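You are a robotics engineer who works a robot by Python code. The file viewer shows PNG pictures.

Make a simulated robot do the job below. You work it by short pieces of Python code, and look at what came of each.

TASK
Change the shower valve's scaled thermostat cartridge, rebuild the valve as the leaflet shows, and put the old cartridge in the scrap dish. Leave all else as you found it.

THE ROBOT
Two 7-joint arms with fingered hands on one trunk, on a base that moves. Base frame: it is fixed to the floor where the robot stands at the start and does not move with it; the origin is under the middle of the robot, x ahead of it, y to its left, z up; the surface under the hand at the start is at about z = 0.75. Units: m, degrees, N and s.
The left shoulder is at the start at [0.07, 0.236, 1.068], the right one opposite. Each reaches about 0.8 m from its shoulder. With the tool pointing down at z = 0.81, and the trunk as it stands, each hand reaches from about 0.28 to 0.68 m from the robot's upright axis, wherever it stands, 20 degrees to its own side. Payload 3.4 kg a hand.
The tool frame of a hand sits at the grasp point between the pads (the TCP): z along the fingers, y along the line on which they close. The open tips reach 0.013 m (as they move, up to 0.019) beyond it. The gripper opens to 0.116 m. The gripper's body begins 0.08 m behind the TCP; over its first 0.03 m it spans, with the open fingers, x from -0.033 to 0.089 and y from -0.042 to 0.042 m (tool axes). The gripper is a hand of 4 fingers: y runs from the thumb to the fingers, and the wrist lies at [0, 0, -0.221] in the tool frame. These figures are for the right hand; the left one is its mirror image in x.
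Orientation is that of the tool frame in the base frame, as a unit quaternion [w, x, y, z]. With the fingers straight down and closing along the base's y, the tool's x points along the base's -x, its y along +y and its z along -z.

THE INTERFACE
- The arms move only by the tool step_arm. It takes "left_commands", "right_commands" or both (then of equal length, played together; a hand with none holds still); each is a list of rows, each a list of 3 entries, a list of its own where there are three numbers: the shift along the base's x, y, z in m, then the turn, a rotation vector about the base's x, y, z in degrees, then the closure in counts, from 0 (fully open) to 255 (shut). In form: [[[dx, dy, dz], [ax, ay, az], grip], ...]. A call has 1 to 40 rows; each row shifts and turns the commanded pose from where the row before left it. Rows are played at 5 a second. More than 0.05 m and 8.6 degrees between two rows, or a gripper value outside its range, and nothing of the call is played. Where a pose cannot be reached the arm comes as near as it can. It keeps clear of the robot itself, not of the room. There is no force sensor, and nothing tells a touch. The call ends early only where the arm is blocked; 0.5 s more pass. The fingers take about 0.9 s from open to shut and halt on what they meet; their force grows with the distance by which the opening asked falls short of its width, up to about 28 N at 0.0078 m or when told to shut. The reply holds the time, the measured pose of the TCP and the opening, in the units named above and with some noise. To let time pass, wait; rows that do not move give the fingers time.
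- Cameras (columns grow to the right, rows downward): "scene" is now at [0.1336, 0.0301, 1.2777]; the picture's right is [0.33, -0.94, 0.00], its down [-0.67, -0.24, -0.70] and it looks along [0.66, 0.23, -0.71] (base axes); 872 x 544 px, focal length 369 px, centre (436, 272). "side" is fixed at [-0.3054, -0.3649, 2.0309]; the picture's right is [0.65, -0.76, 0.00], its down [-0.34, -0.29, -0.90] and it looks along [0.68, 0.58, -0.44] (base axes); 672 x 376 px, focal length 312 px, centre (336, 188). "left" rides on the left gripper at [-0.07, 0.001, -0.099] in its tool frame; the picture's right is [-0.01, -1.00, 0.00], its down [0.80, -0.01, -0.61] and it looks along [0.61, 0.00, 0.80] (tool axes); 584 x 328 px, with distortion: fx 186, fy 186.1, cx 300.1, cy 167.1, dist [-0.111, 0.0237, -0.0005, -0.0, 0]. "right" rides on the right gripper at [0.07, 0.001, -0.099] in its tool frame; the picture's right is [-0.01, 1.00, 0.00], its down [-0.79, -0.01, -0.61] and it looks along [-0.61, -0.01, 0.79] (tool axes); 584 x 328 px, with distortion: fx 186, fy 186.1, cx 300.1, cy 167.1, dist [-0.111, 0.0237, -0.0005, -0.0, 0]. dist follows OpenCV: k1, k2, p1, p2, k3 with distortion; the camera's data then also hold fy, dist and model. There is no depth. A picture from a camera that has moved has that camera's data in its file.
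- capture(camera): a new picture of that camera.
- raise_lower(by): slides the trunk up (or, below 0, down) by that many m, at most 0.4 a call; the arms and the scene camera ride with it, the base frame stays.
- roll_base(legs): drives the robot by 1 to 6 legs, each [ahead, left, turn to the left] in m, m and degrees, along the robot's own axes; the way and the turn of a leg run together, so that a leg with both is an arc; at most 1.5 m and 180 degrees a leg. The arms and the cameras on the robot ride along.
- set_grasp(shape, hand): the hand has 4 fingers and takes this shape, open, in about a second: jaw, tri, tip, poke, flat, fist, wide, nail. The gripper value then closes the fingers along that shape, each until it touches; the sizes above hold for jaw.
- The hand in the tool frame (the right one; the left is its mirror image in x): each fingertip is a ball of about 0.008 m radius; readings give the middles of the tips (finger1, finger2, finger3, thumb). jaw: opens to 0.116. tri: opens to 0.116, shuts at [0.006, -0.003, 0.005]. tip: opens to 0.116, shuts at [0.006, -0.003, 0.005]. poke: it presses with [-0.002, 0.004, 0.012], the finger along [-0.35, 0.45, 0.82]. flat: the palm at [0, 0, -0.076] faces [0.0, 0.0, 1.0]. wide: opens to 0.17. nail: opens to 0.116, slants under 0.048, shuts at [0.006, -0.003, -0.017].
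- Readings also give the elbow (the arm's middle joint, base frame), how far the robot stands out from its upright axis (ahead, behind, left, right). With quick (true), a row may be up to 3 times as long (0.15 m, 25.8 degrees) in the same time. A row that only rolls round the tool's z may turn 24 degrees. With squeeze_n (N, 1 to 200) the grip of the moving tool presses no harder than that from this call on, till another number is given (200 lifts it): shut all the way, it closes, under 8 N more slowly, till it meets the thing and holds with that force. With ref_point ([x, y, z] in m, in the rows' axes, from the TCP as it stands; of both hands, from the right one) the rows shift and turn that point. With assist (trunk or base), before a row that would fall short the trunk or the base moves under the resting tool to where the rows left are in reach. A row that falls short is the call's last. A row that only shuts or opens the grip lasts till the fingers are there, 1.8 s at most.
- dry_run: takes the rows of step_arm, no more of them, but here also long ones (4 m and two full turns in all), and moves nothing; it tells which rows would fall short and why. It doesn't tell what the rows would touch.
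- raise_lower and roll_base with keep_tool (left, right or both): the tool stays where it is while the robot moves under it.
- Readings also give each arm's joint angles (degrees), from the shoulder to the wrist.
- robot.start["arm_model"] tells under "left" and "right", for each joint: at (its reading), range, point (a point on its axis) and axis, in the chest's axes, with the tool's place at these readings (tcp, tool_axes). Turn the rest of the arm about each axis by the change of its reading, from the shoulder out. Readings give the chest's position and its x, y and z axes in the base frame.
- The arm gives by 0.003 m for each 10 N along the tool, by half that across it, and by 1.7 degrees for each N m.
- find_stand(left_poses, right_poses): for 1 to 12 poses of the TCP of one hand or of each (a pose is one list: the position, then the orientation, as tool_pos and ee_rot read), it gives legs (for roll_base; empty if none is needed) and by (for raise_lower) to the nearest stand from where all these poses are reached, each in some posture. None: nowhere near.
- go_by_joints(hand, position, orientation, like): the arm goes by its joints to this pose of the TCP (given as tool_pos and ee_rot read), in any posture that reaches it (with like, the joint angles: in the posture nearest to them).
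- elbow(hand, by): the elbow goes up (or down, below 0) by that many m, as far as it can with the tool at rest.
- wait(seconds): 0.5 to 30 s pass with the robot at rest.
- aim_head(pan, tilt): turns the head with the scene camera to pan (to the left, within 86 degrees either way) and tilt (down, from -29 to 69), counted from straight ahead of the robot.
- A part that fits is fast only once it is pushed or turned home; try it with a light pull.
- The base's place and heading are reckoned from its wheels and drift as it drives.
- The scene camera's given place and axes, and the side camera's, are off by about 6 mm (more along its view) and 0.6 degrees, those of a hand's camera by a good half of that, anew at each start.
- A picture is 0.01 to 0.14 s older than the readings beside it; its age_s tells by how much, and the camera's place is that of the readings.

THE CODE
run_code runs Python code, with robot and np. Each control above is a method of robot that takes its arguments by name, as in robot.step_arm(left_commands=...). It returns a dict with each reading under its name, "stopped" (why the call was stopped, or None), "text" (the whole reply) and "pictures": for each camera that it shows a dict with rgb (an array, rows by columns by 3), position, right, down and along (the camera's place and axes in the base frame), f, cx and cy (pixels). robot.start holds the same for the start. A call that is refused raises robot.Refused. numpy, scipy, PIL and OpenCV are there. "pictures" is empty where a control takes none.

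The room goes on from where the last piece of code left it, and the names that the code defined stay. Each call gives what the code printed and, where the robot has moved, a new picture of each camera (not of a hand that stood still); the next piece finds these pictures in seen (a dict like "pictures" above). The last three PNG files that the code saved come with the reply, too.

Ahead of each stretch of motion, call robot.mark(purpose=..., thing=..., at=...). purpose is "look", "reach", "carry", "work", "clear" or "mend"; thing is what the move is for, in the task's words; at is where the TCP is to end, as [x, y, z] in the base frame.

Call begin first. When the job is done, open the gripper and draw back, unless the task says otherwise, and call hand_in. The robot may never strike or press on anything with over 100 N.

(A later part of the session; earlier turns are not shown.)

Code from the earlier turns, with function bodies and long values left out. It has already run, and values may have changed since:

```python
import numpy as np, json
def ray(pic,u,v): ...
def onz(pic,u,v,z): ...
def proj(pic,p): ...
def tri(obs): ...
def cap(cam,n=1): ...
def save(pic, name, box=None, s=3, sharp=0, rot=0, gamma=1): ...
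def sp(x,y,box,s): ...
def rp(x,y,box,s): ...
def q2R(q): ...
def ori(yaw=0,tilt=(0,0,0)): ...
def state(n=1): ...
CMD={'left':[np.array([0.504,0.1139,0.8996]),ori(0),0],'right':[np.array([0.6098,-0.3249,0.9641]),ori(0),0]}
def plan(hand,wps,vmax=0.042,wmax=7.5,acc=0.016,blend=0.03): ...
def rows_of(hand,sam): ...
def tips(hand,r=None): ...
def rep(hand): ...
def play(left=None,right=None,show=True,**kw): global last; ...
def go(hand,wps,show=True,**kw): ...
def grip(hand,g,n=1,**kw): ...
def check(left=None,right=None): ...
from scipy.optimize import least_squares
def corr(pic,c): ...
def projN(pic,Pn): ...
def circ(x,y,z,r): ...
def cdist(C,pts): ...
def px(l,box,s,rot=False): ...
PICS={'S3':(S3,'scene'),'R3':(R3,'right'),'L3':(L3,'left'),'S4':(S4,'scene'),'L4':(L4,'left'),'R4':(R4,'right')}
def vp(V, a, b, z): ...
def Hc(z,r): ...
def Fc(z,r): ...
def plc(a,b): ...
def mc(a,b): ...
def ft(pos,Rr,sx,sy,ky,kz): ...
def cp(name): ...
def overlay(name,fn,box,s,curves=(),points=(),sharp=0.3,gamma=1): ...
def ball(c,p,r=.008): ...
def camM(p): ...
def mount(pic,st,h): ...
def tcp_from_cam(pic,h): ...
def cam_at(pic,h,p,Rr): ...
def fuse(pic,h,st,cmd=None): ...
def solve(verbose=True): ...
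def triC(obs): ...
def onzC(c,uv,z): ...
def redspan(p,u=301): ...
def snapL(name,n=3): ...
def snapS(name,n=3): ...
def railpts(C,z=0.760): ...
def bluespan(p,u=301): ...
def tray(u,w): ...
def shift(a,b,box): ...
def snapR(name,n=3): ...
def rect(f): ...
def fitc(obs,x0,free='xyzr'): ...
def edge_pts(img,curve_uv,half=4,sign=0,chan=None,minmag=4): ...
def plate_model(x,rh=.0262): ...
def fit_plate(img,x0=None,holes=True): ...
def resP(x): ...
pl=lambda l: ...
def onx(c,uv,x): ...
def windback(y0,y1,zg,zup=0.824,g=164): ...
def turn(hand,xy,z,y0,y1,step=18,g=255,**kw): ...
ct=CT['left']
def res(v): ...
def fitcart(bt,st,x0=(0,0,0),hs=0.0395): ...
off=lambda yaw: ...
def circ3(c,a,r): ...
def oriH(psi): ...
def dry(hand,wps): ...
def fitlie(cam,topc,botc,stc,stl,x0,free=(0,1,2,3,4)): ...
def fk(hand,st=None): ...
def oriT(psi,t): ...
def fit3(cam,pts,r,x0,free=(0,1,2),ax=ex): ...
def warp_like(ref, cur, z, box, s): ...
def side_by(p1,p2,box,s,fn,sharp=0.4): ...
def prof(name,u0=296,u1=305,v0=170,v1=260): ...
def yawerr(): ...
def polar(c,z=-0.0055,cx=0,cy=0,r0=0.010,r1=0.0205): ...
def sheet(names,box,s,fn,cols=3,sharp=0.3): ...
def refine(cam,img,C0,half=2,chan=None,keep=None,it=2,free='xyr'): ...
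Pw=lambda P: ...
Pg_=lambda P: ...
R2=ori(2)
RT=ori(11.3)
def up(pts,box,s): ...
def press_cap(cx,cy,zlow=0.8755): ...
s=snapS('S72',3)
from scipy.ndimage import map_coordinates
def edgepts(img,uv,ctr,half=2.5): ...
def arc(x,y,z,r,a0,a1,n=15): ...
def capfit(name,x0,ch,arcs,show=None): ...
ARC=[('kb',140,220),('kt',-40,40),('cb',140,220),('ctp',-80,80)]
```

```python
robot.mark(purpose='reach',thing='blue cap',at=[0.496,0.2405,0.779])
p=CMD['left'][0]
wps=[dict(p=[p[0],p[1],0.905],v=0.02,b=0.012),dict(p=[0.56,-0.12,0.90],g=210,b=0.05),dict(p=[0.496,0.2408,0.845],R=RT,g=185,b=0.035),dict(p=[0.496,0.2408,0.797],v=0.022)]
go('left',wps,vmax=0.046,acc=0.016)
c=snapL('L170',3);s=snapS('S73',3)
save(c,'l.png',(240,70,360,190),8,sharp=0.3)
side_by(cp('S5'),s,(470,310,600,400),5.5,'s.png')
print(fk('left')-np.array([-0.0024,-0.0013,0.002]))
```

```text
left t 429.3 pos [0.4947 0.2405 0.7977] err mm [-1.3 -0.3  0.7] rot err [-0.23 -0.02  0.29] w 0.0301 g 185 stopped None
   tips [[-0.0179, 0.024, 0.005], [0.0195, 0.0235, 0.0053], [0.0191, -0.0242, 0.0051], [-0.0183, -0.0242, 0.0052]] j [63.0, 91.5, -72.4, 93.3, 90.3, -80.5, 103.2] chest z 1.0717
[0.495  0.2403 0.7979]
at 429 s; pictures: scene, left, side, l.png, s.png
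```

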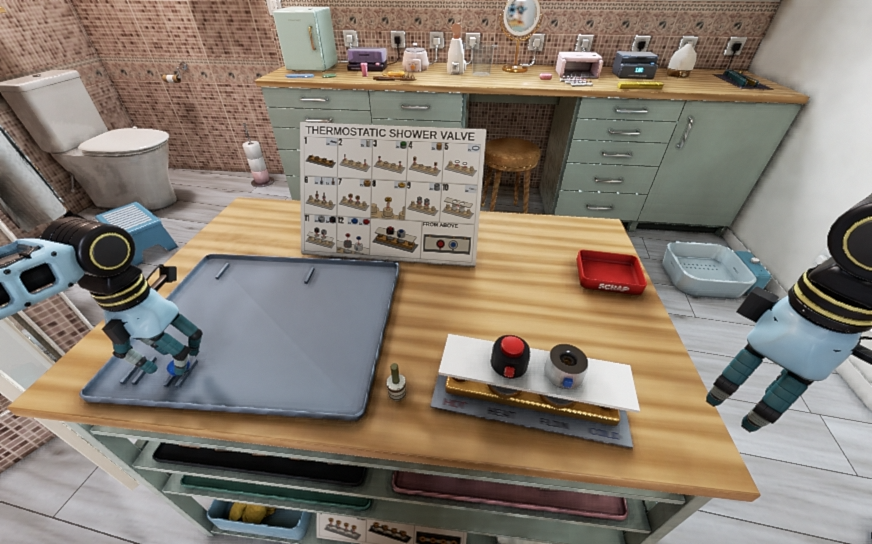

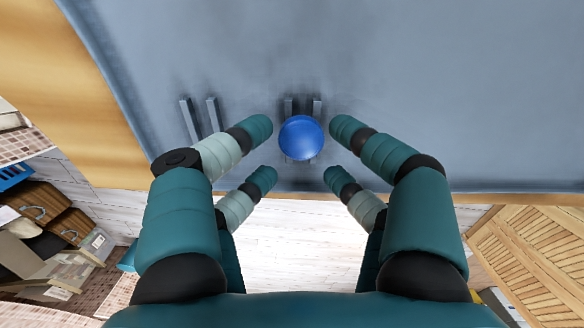

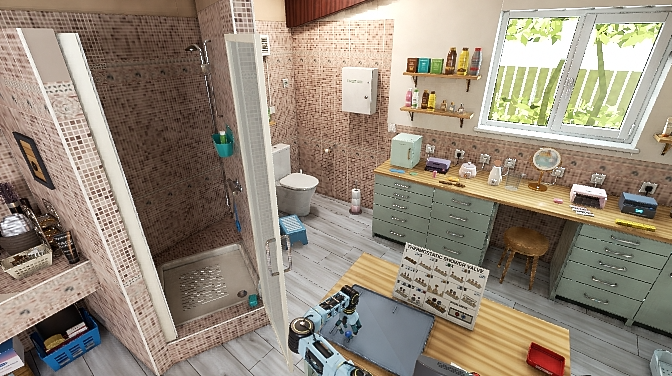

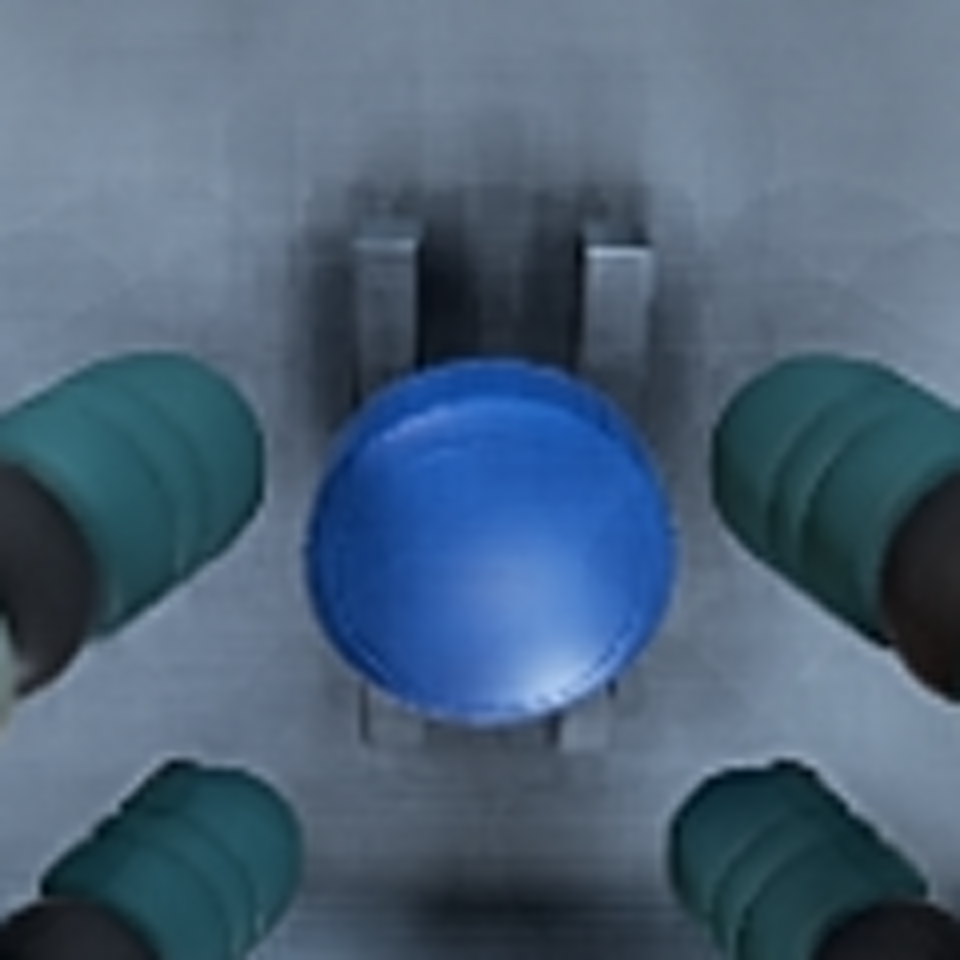

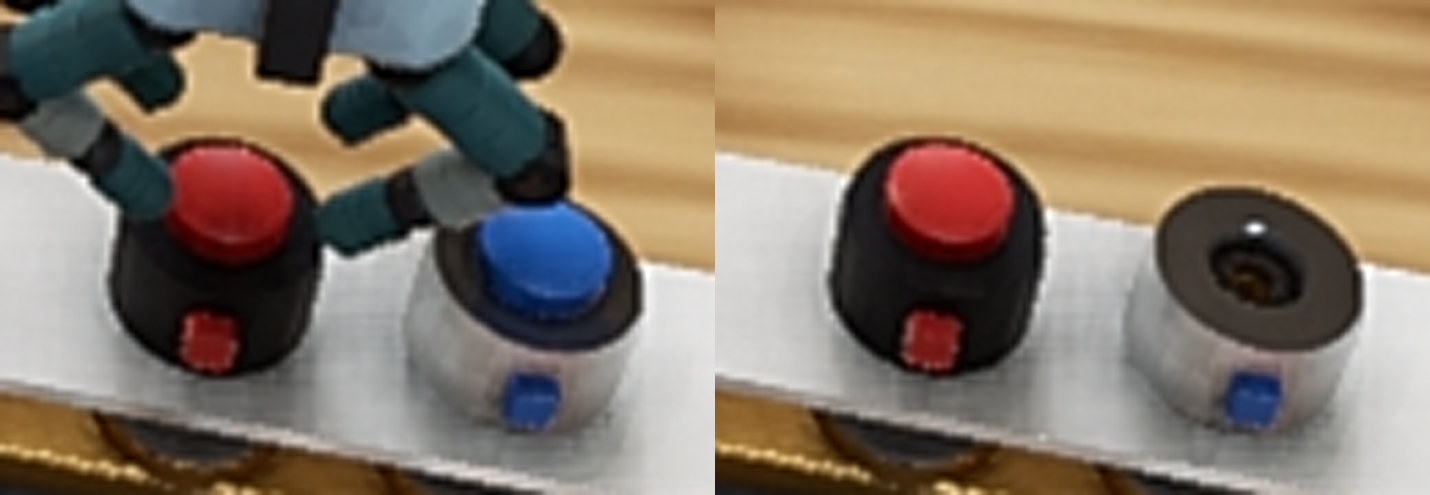

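```python
a=cp('S5');b=snapS('S74',8)
def chanpic(p,f): 
    q=dict(p);v=f(np.asarray(p['rgb']).astype(np.float32));q['rgb']=np.dstack([v]*3);return q
red=lambda r:r[...,0]-0.5*(r[...,1]+r[...,2])
print('brass',shift(a,b,(450,380,610,430)))
print('knob low',shift(a,b,(486,360,532,384)))
print('red tab',shift(chanpic(a,red),chanpic(b,red),(499,363,517,381)))
print('blue tab',shift(chanpic(a,lambda r:r[...,2]-r[...,0]),chanpic(b,lambda r:r[...,2]-r[...,0]),(558,375,575,392)))
print('cap',shift(chanpic(a,red),chanpic(b,red),(503,338,525,362)))
print([ (n,np.round(cp(n)['position'],3)) for n in PICS if n.startswith('S')][:8])
side_by(a,b,(485,325,540,385),12,'s.png',sharp=0.2)
```

```text
brass (array([ 1.2433, -0.0094], dtype=float32), 0.993)
knob low (array([ 0.942 , -0.1435], dtype=float32), 0.996)
red tab (array([ 1.543 , -0.3029], dtype=float32), 0.996)
blue tab (array([ 1.4073, -0.2911], dtype=float32), 0.994)
cap (array([ 0.9159, -0.1836], dtype=float32), 0.989)
[('S3', array([ 0.242, -0.265,  1.288])), ('S4', array([ 0.243, -0.268,  1.29 ])), ('S5', array([ 0.243, -0.268,  1.29 ])), ('S7', array([ 0.242, -0.266,  1.286])), ('S10', array([ 0.243, -0.269,  1.291])), ('S16', array([ 0.243, -0.268,  1.295])), ('S18', array([ 0.243, -0.268,  1.293])), ('S19', array([ 0.242, -0.266,  1.295]))]
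at 429 s; pictures: s.png
```

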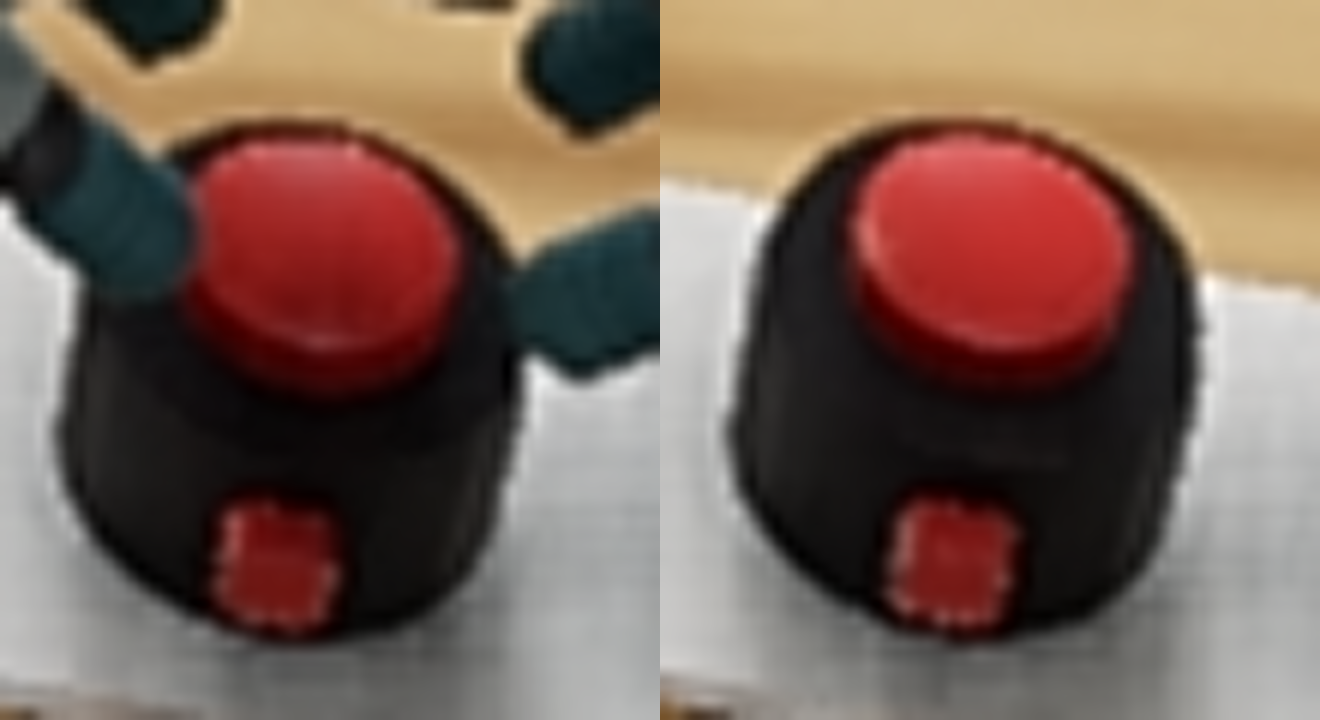

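```python
c=cp('L170');cc=dict(ct);cc['rgb']=c['rgb']
rear=up([(306,560),(322,630),(372,690),(485,728),(590,702),(655,635),(677,555)],(240,70),8)
f=fitc([(cc,rear)],[0,0,0.0207,0.016],'xy');print(f,fitc([(cc,rear)],[0,0,0.0207,0.016],'xyz'))
dx,dy=f[0][0],f[0][1]
fw=np.array([np.cos(np.radians(11.3)),np.sin(np.radians(11.3))]);lf=np.array([-fw[1],fw[0]])
t=CMD['left'][0][:2]-dx*fw+(dy+0.0003)*lf;print(t)
go('left',[dict(p=[t[0],t[1],0.779],g=192,v=0.010)],acc=0.008)
c0=snapL('L171',3)
cc['rgb']=c0['rgb']
overlay(cc,'l0.png',(240,80,360,215),6,curves=[circ(0,0,0.001,0.016)])
grip('left',255,squeeze_n=9)
c=snapL('L172',3)
sheet(['L163','L172'],(240,80,360,215),6,'l.png',2)
```

```text
(array([ 0.0002, -0.0003,  0.0207,  0.016 ]), 0.24) (array([-0.0008, -0.0003,  0.0193,  0.016 ]), 0.14)
[0.4958 0.2408]
left t 430.3 pos [0.494  0.2391 0.7806] err mm [-1.8 -1.7  1.6] rot err [-0.24  0.09  0.18] w 0.0272 g 192 stopped None
   tips [[-0.0191, 0.0221, 0.0051], [0.0188, 0.0217, 0.0043], [0.0196, -0.0219, 0.0055], [-0.0191, -0.0214, 0.0043]] j [61.4, 91.0, -73.5, 93.1, 90.0, -77.9, 103.4] chest z 1.0717
left t 431.5 pos [0.4939 0.2392 0.7805] err mm [-1.9 -1.6  1.5] rot err [-0.23 -0.02  0.29] w 0.0068 g 255 stopped None
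   tips [[-0.0189, 0.0095, 0.0041], [0.0195, 0.0052, 0.0017], [0.0194, -0.0087, 0.004], [-0.019, -0.0066, 0.0017]] j [61.4, 91.0, -73.5, 93.1, 90.0, -77.9, 103.5] chest z 1.0717
at 432 s; pictures: scene, left, side, l0.png, l.png
```

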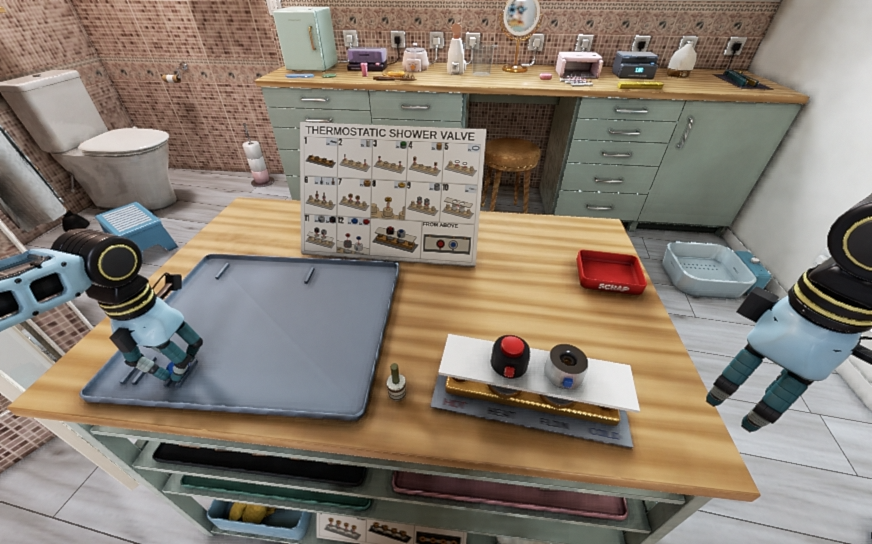

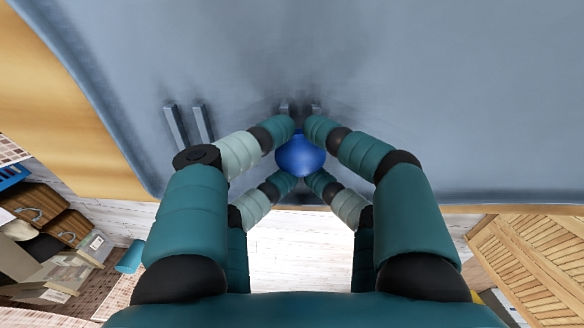

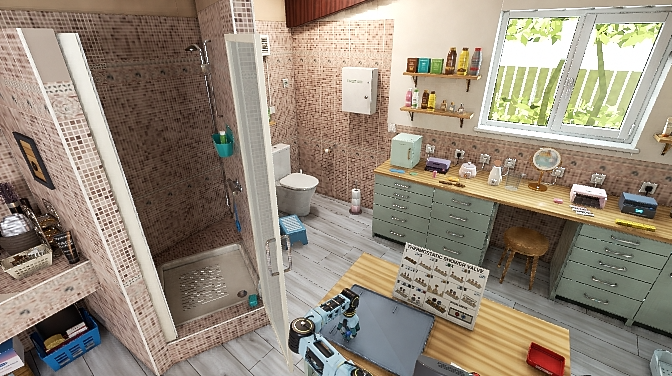

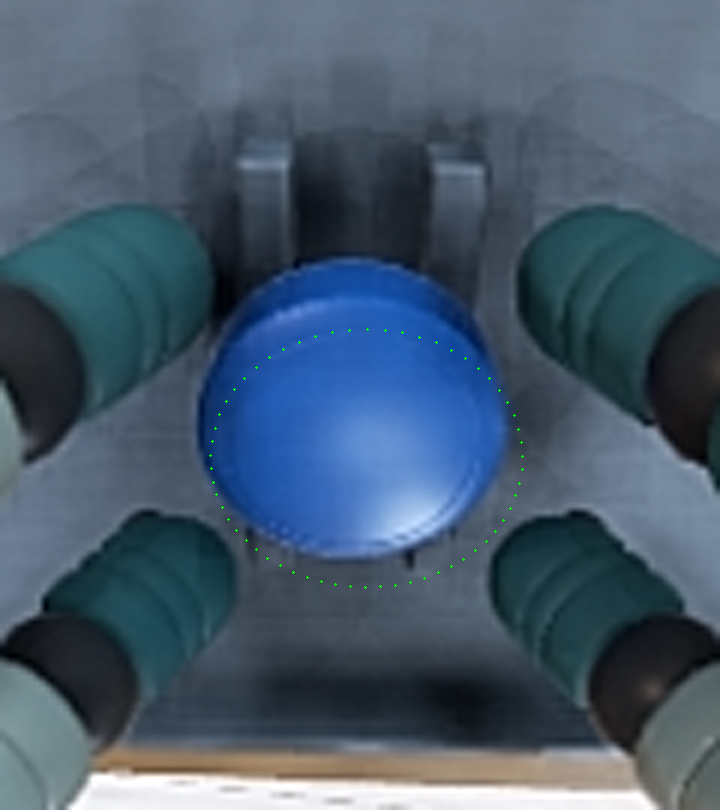

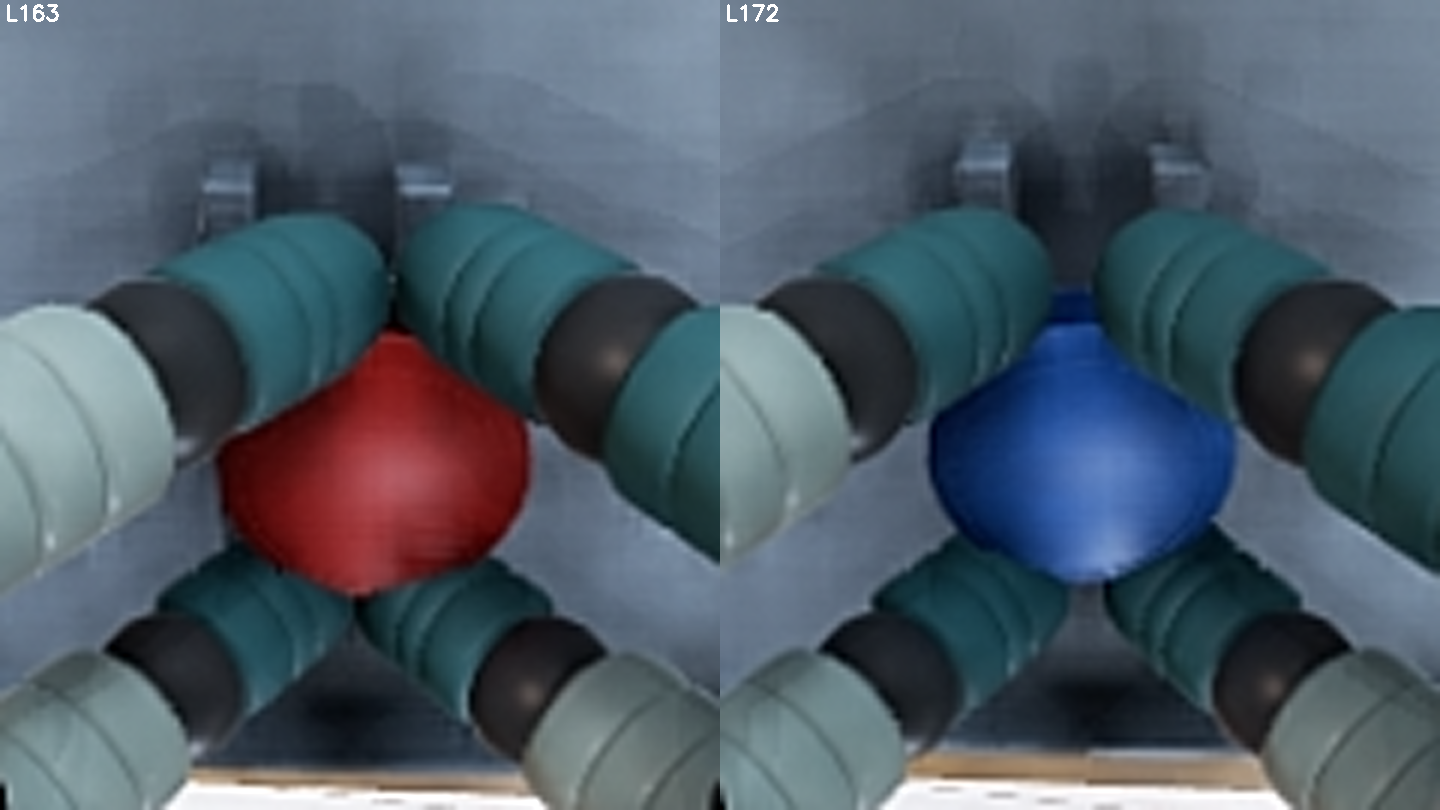

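```python
robot.mark(purpose='carry',thing='blue cap',at=[0.6025,-0.368,0.874])
p=CMD['left'][0]
go('left',[dict(p=[p[0],p[1],0.795],v=0.006)],acc=0.004)
c=snapL('L173',3)
sheet(['L172','L173'],(240,80,360,215),6,'l.png',2)
```

```text
left t 432.8 pos [0.4933 0.2386 0.7938] err mm [-2.5 -2.2 -1.2] rot err [-0.23 -0.02  0.29] w 0.0049 g 255 stopped None
   tips [[-0.0189, 0.0095, 0.0041], [0.0195, 0.0052, 0.0017], [0.0195, -0.0099, 0.0047], [-0.0184, -0.0056, 0.0026]] j [62.3, 91.9, -72.2, 94.1, 90.3, -80.0, 103.6] chest z 1.0717
at 433 s; pictures: scene, left, side, l.png
```

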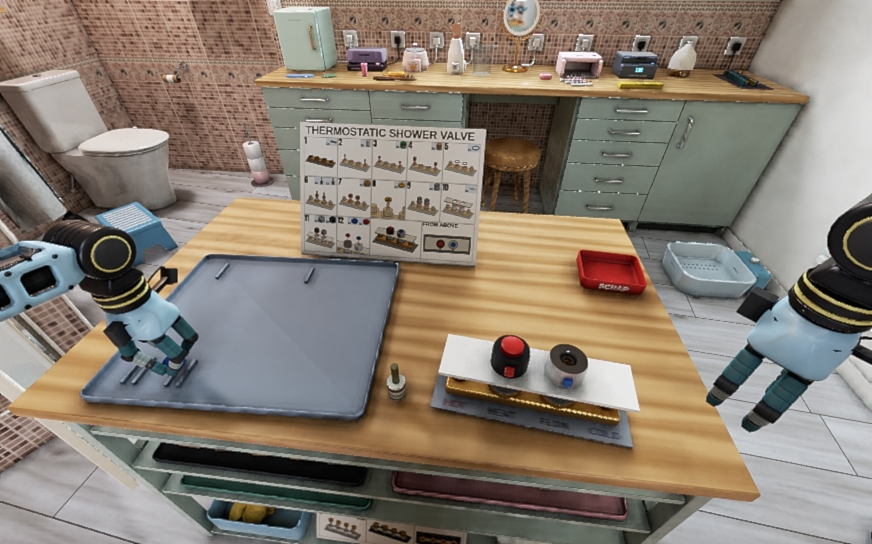

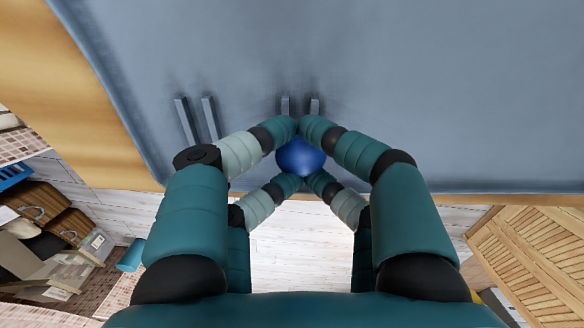

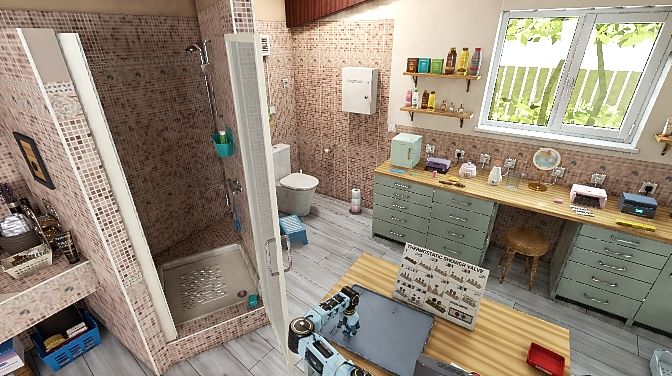

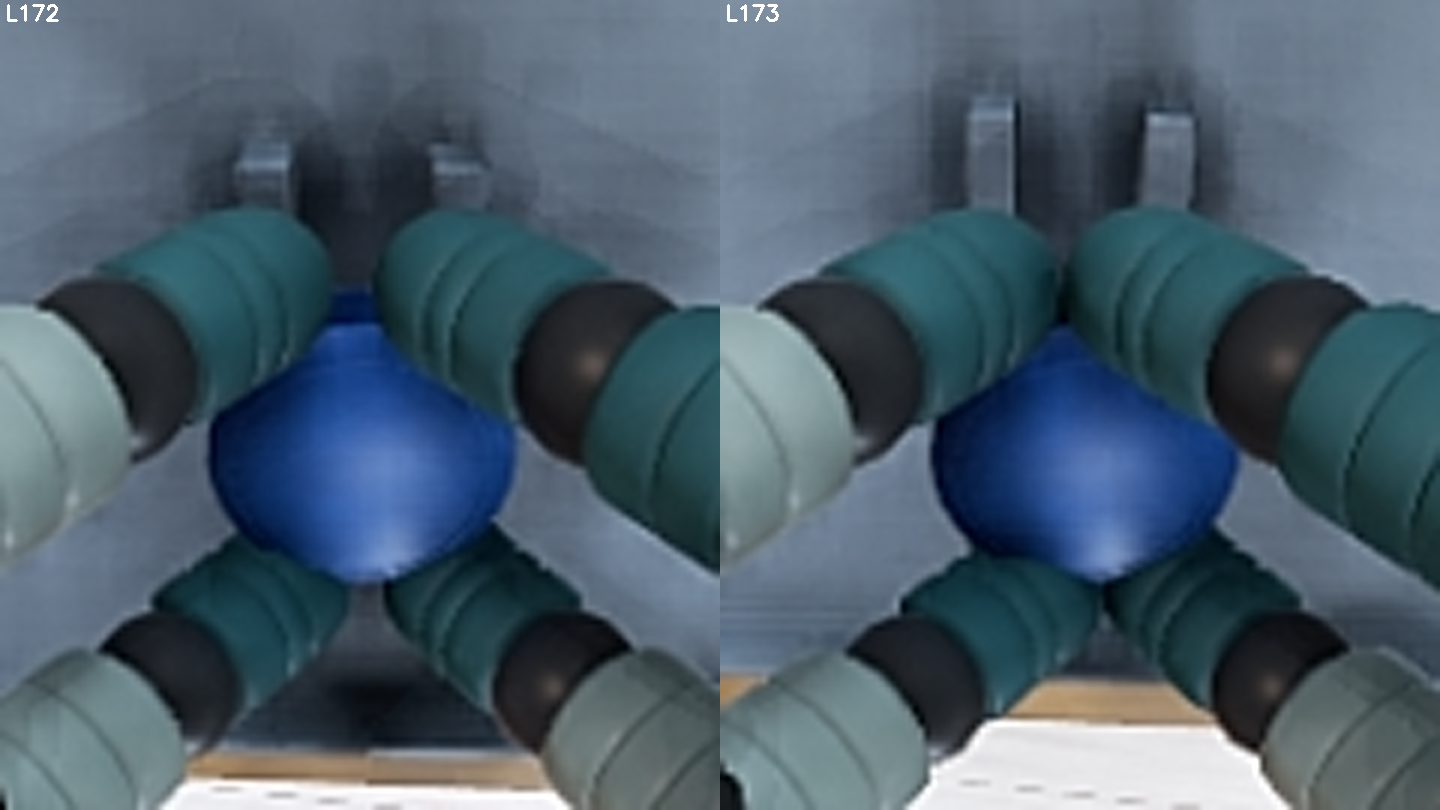

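```python
p=CMD['left'][0]
wps=[dict(p=[p[0],p[1],0.817],v=0.012,b=0.012),dict(p=[0.565,-0.12,0.897],R=ori(5),b=0.05),dict(p=[0.6028,-0.368,0.912],R=R2,b=0.015),dict(p=[0.6028,-0.368,0.885],v=0.008)]
sam=plan('left',wps,vmax=0.032,acc=0.005)
print([np.round(s[0],3) for s in sam if -0.34<s[0][1]<-0.22])
play(left=sam)
c=snapL('L174',3);s=snapS('S75',3)
sheet(['L173','L174'],(240,70,360,205),6,'l.png',2)
save(s,'s.png',(510,310,620,400),9,sharp=0.4)
print(fk('left')-np.array([-0.0024,-0.0013,0.002]))
```

```text
[array([ 0.583, -0.238,  0.904]), array([ 0.588, -0.269,  0.906]), array([ 0.592, -0.298,  0.908]), array([ 0.596, -0.322,  0.909])]
left t 439.8 pos [ 0.6006 -0.3711  0.8838] err mm [-2.2 -3.1 -1.2] rot err [-0.    0.23 -0.05] w 0.0042 g 255 stopped None
   tips [[-0.0189, 0.0095, 0.0041], [0.019, 0.0055, 0.0014], [0.0195, -0.0099, 0.0047], [-0.0184, -0.0056, 0.0026]] j [87.2, -7.0, -77.8, 57.6, 80.9, -99.0, 155.5] chest z 1.0709
[ 0.602  -0.3705  0.8833]
at 440 s; pictures: scene, left, side, l.png, s.png
```

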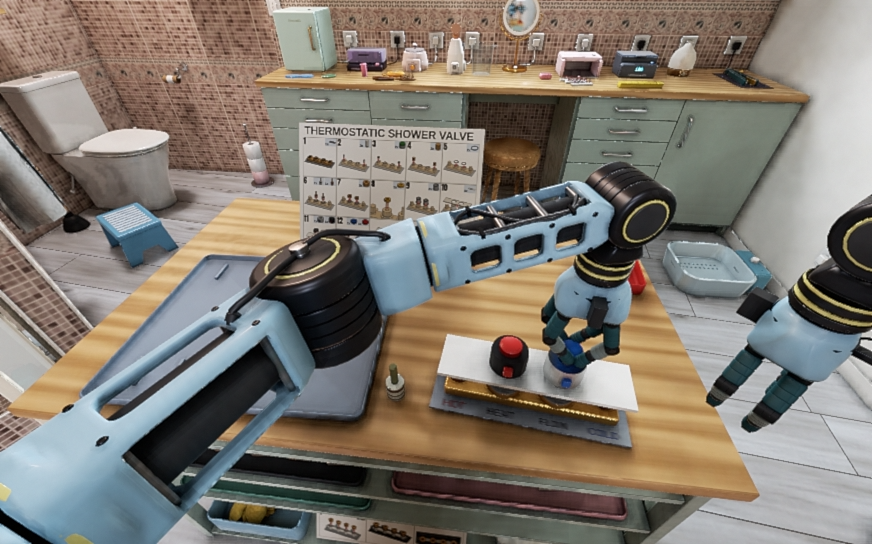

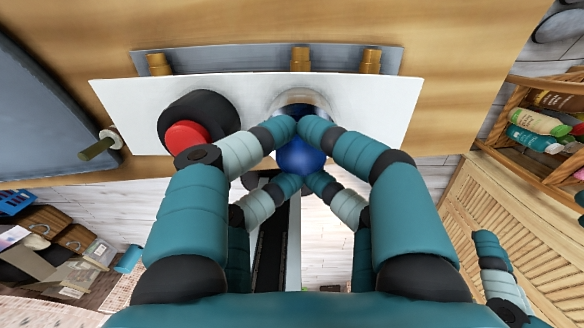

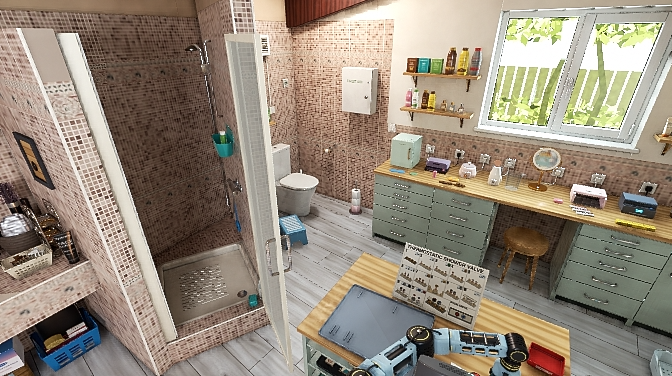

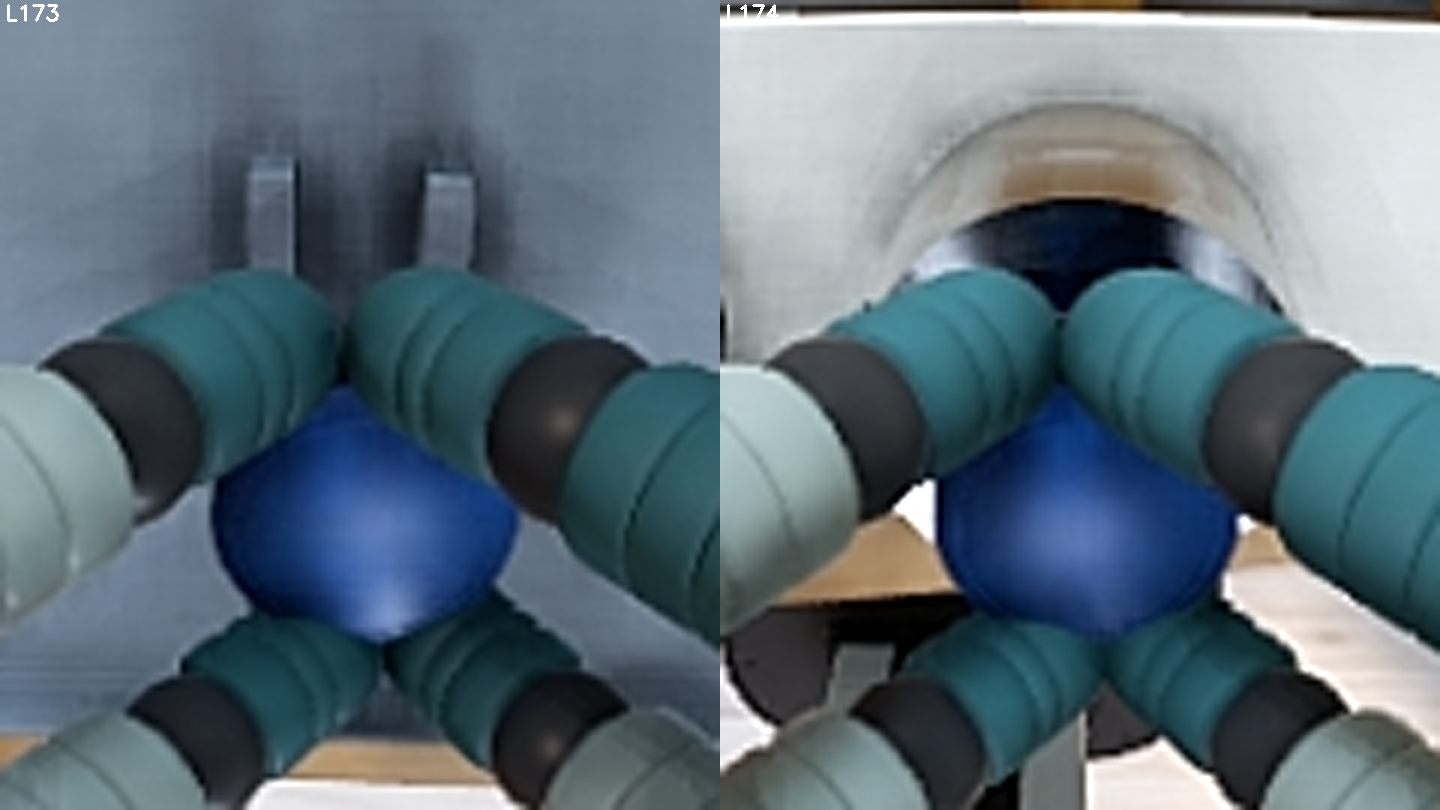

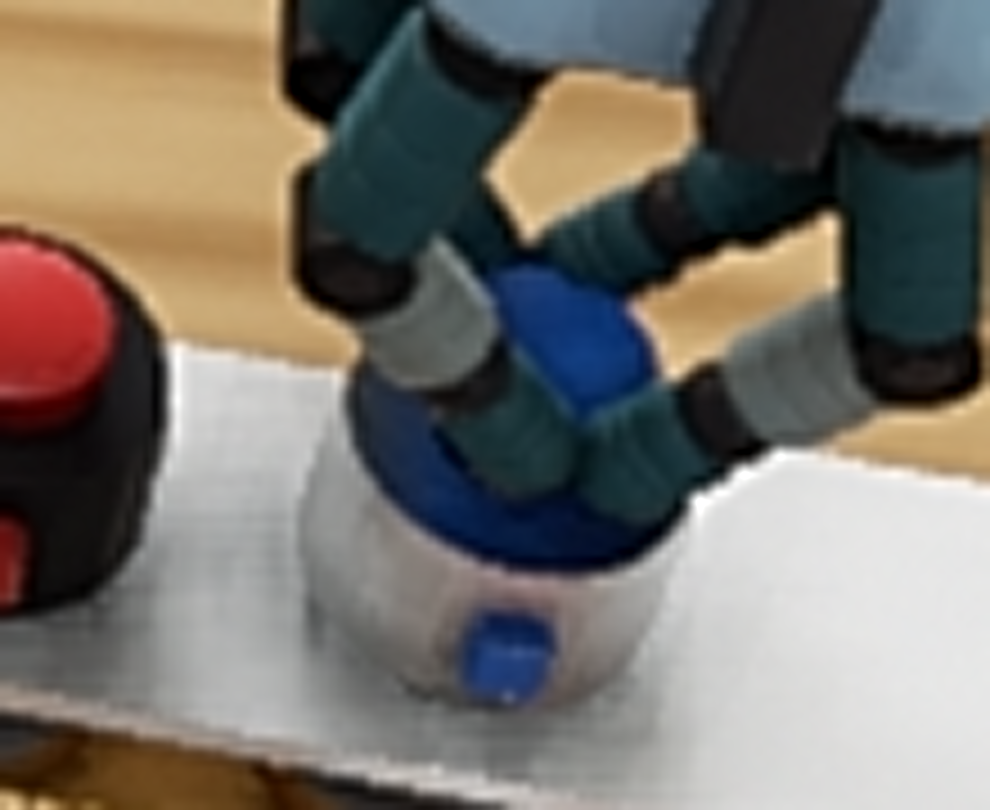

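```python
robot.mark(purpose='work',thing='blue cap',at=[0.6028,-0.368,0.872])
go('left',[dict(p=[0.6028,-0.3682,0.872],v=0.003)],acc=0.003)
c=snapL('L175',3)
sheet(['L174','L175','L166'],(240,70,360,205),4,'l.png',3)
print(fk('left')-np.array([-0.0024,-0.0013,0.002]))
```

```text
left t 441.4 pos [ 0.6015 -0.3701  0.8726] err mm [-1.3 -1.9  0.6] rot err [-0.    0.23 -0.05] w 0.0042 g 255 stopped None
   tips [[-0.0189, 0.0095, 0.0041], [0.019, 0.0055, 0.0014], [0.0195, -0.0099, 0.0047], [-0.0186, -0.0045, 0.0028]] j [86.0, -6.6, -78.3, 58.1, 80.2, -98.1, 155.5] chest z 1.0703
[ 0.6019 -0.3693  0.8721]
at 441 s; pictures: scene, left, side, l.png
```

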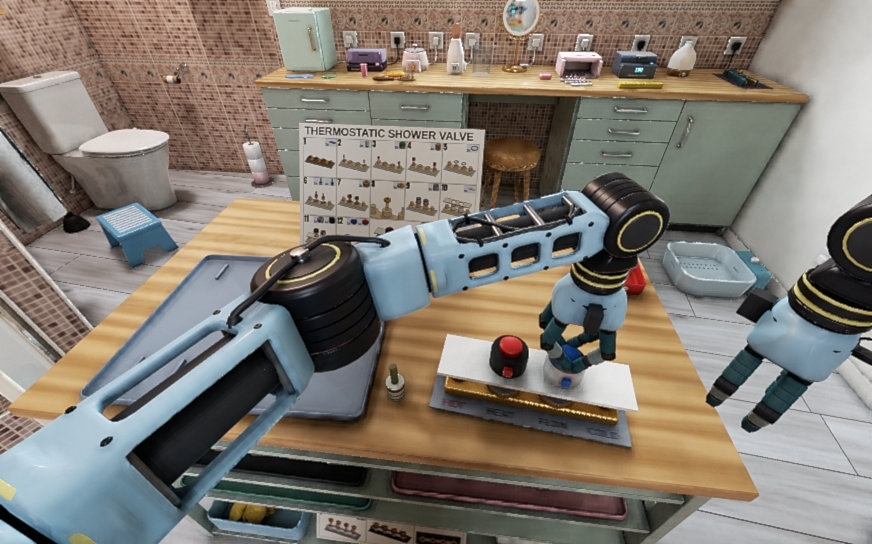

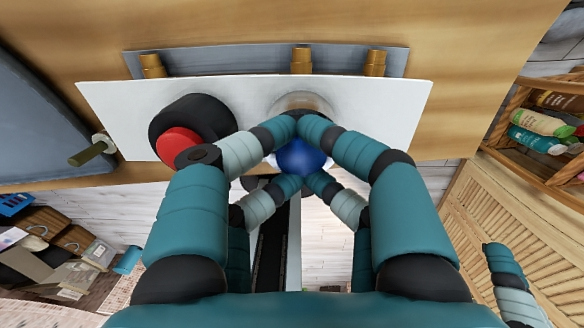

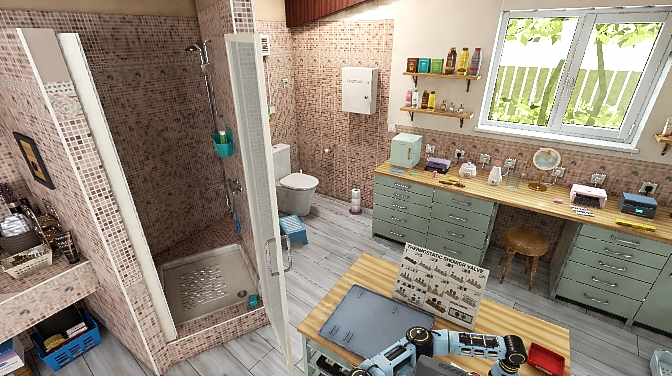

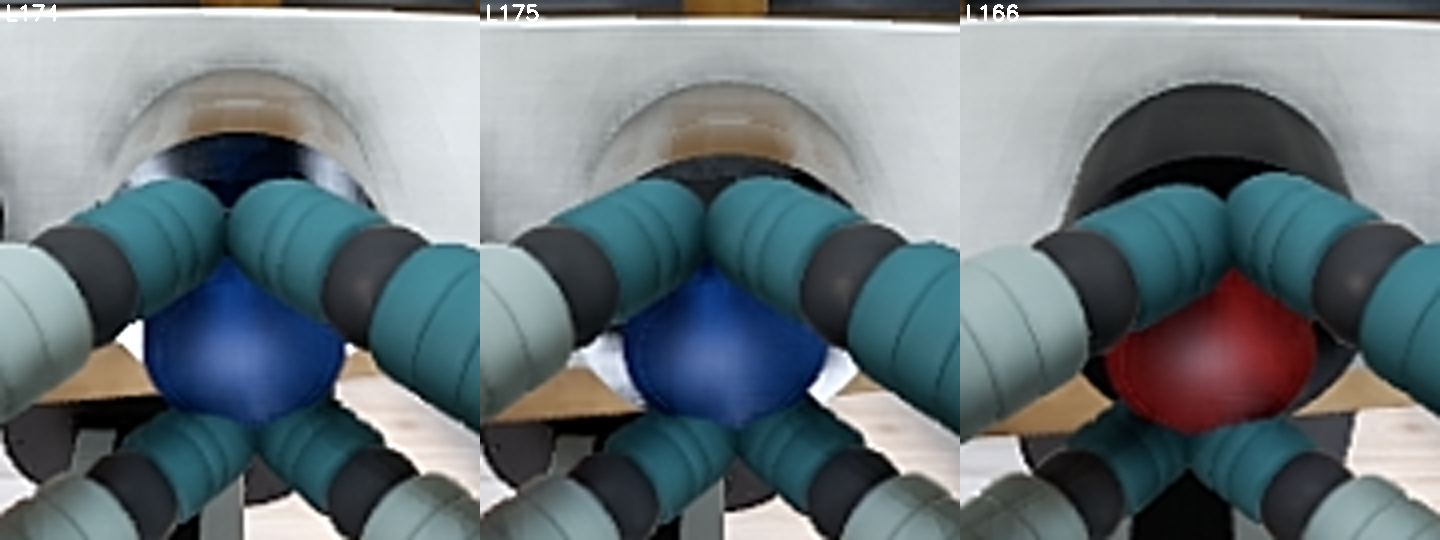

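```python
play(left=[(np.array([0.6028,-0.3682,0.8732]),R2,195)]*3)
c=snapL('L176',3);s=snapS('S76',3)
sheet(['L10','L176','L168'],(240,70,360,205),4,'l.png',3)
side_by(cp('S5'),s,(525,320,615,400),8,'s.png')
```

```text
left t 442.7 pos [ 0.6011 -0.3696  0.8731] err mm [-1.7 -1.4 -0.1] rot err [-0.    0.23 -0.05] w 0.0289 g 195 stopped None
   tips [[-0.0189, 0.0192, 0.0037], [0.0184, 0.0193, 0.0038], [0.019, -0.0208, 0.0041], [-0.0192, -0.0223, 0.004]] j [85.9, -6.4, -78.3, 58.7, 80.2, -98.2, 155.8] chest z 1.0704
at 443 s; pictures: scene, left, side, l.png, s.png
```

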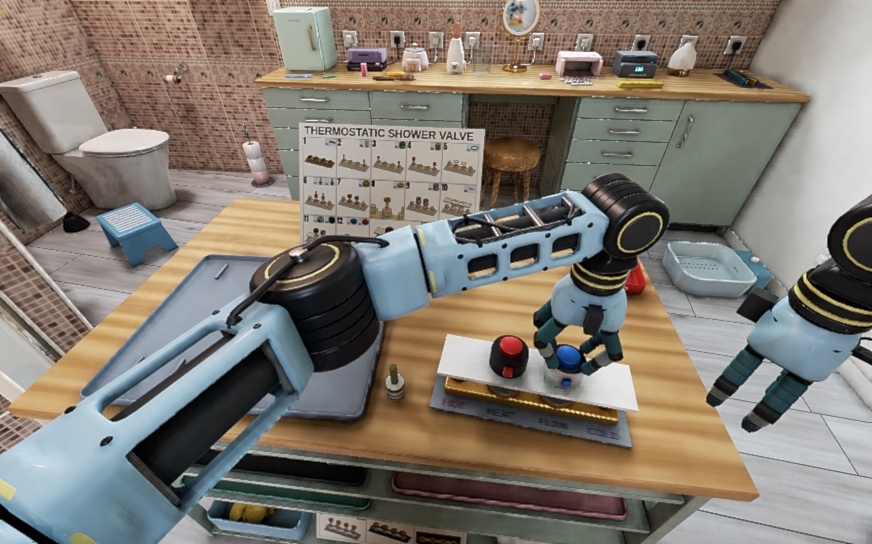

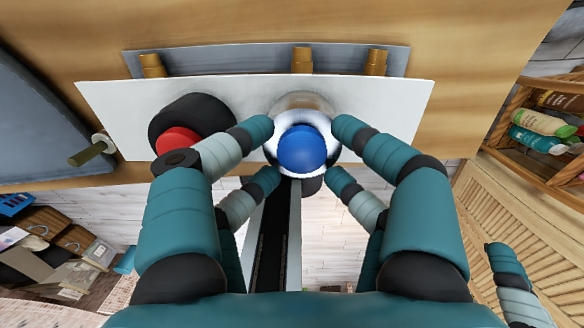

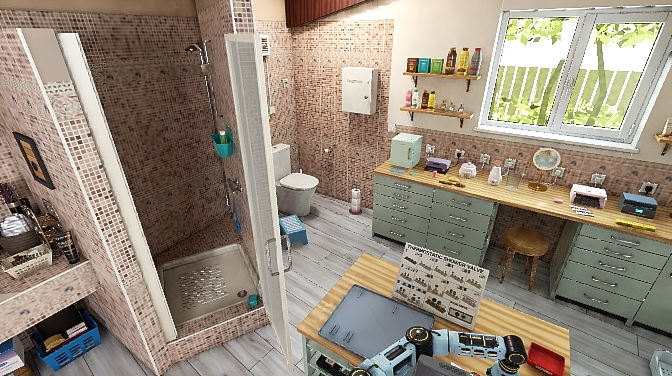

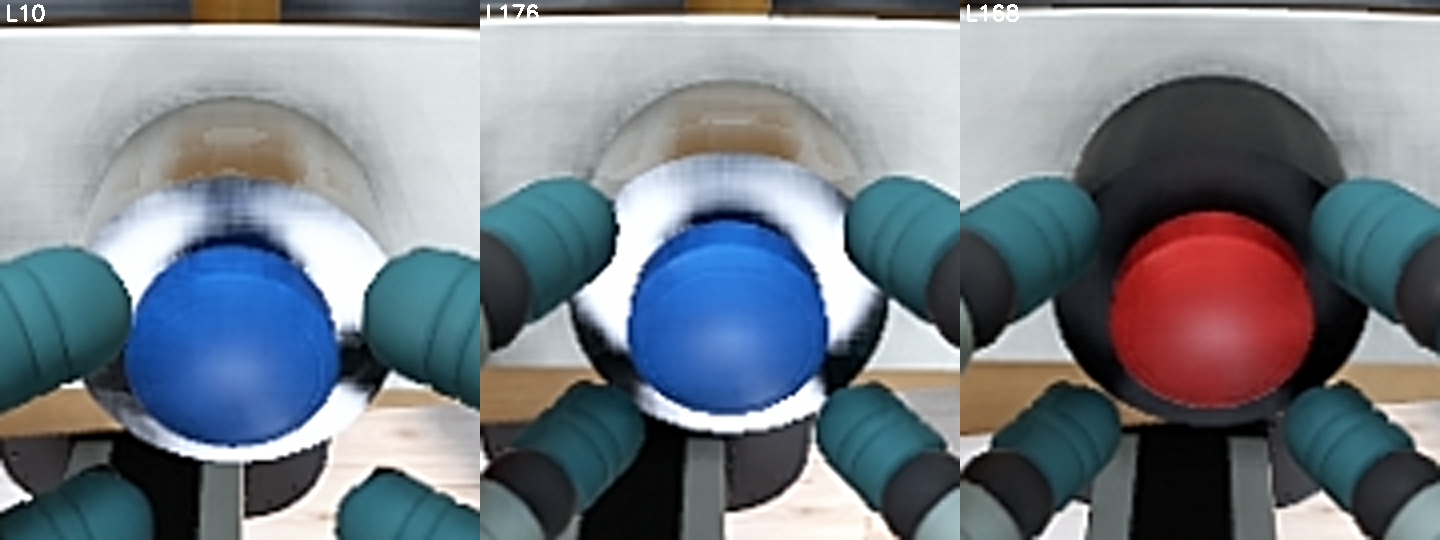

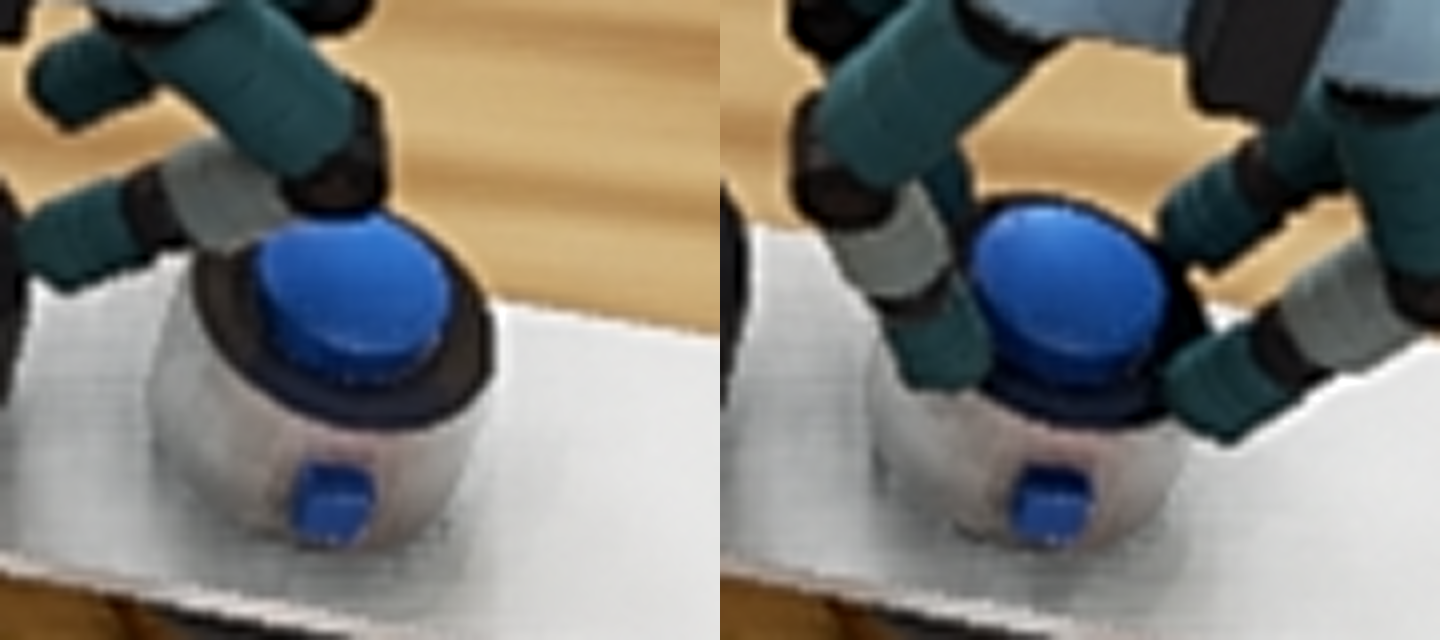

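```python
robot.mark(purpose='work',thing='blue cap',at=[0.584,-0.369,0.882])
press_cap(0.6033,-0.3683,0.876)
c=snapL('L177',3)
sheet(['L169','L177'],(240,50,360,205),5,'l.png',2)
print(fk('left')-np.array([-0.0024,-0.0013,0.002]))
s=cp('S74')
save(s,'dish.png',(560,235,665,310),10,sharp=0.4)
save(s,'oc.png',(370,350,425,410),14,sharp=0.4)
```

```text
left t 445.5 pos [ 0.582  -0.3708  0.8827] err mm [-2.3 -1.8  6.7] rot err [-0.22 -0.46 -0.17] w 0.0036 g 247 stopped None
   tips [[-0.0187, 0.0065, 0.0031], [0.0188, 0.0098, 0.0051], [0.0181, -0.01, 0.0047], [-0.019, -0.0077, 0.003]] j [87.7, -4.2, -79.1, 64.9, 82.8, -98.5, 160.2] chest z 1.0665
[ 0.5826 -0.3711  0.8827]
at 446 s; pictures: scene, left, side, l.png, dish.png, oc.png
```

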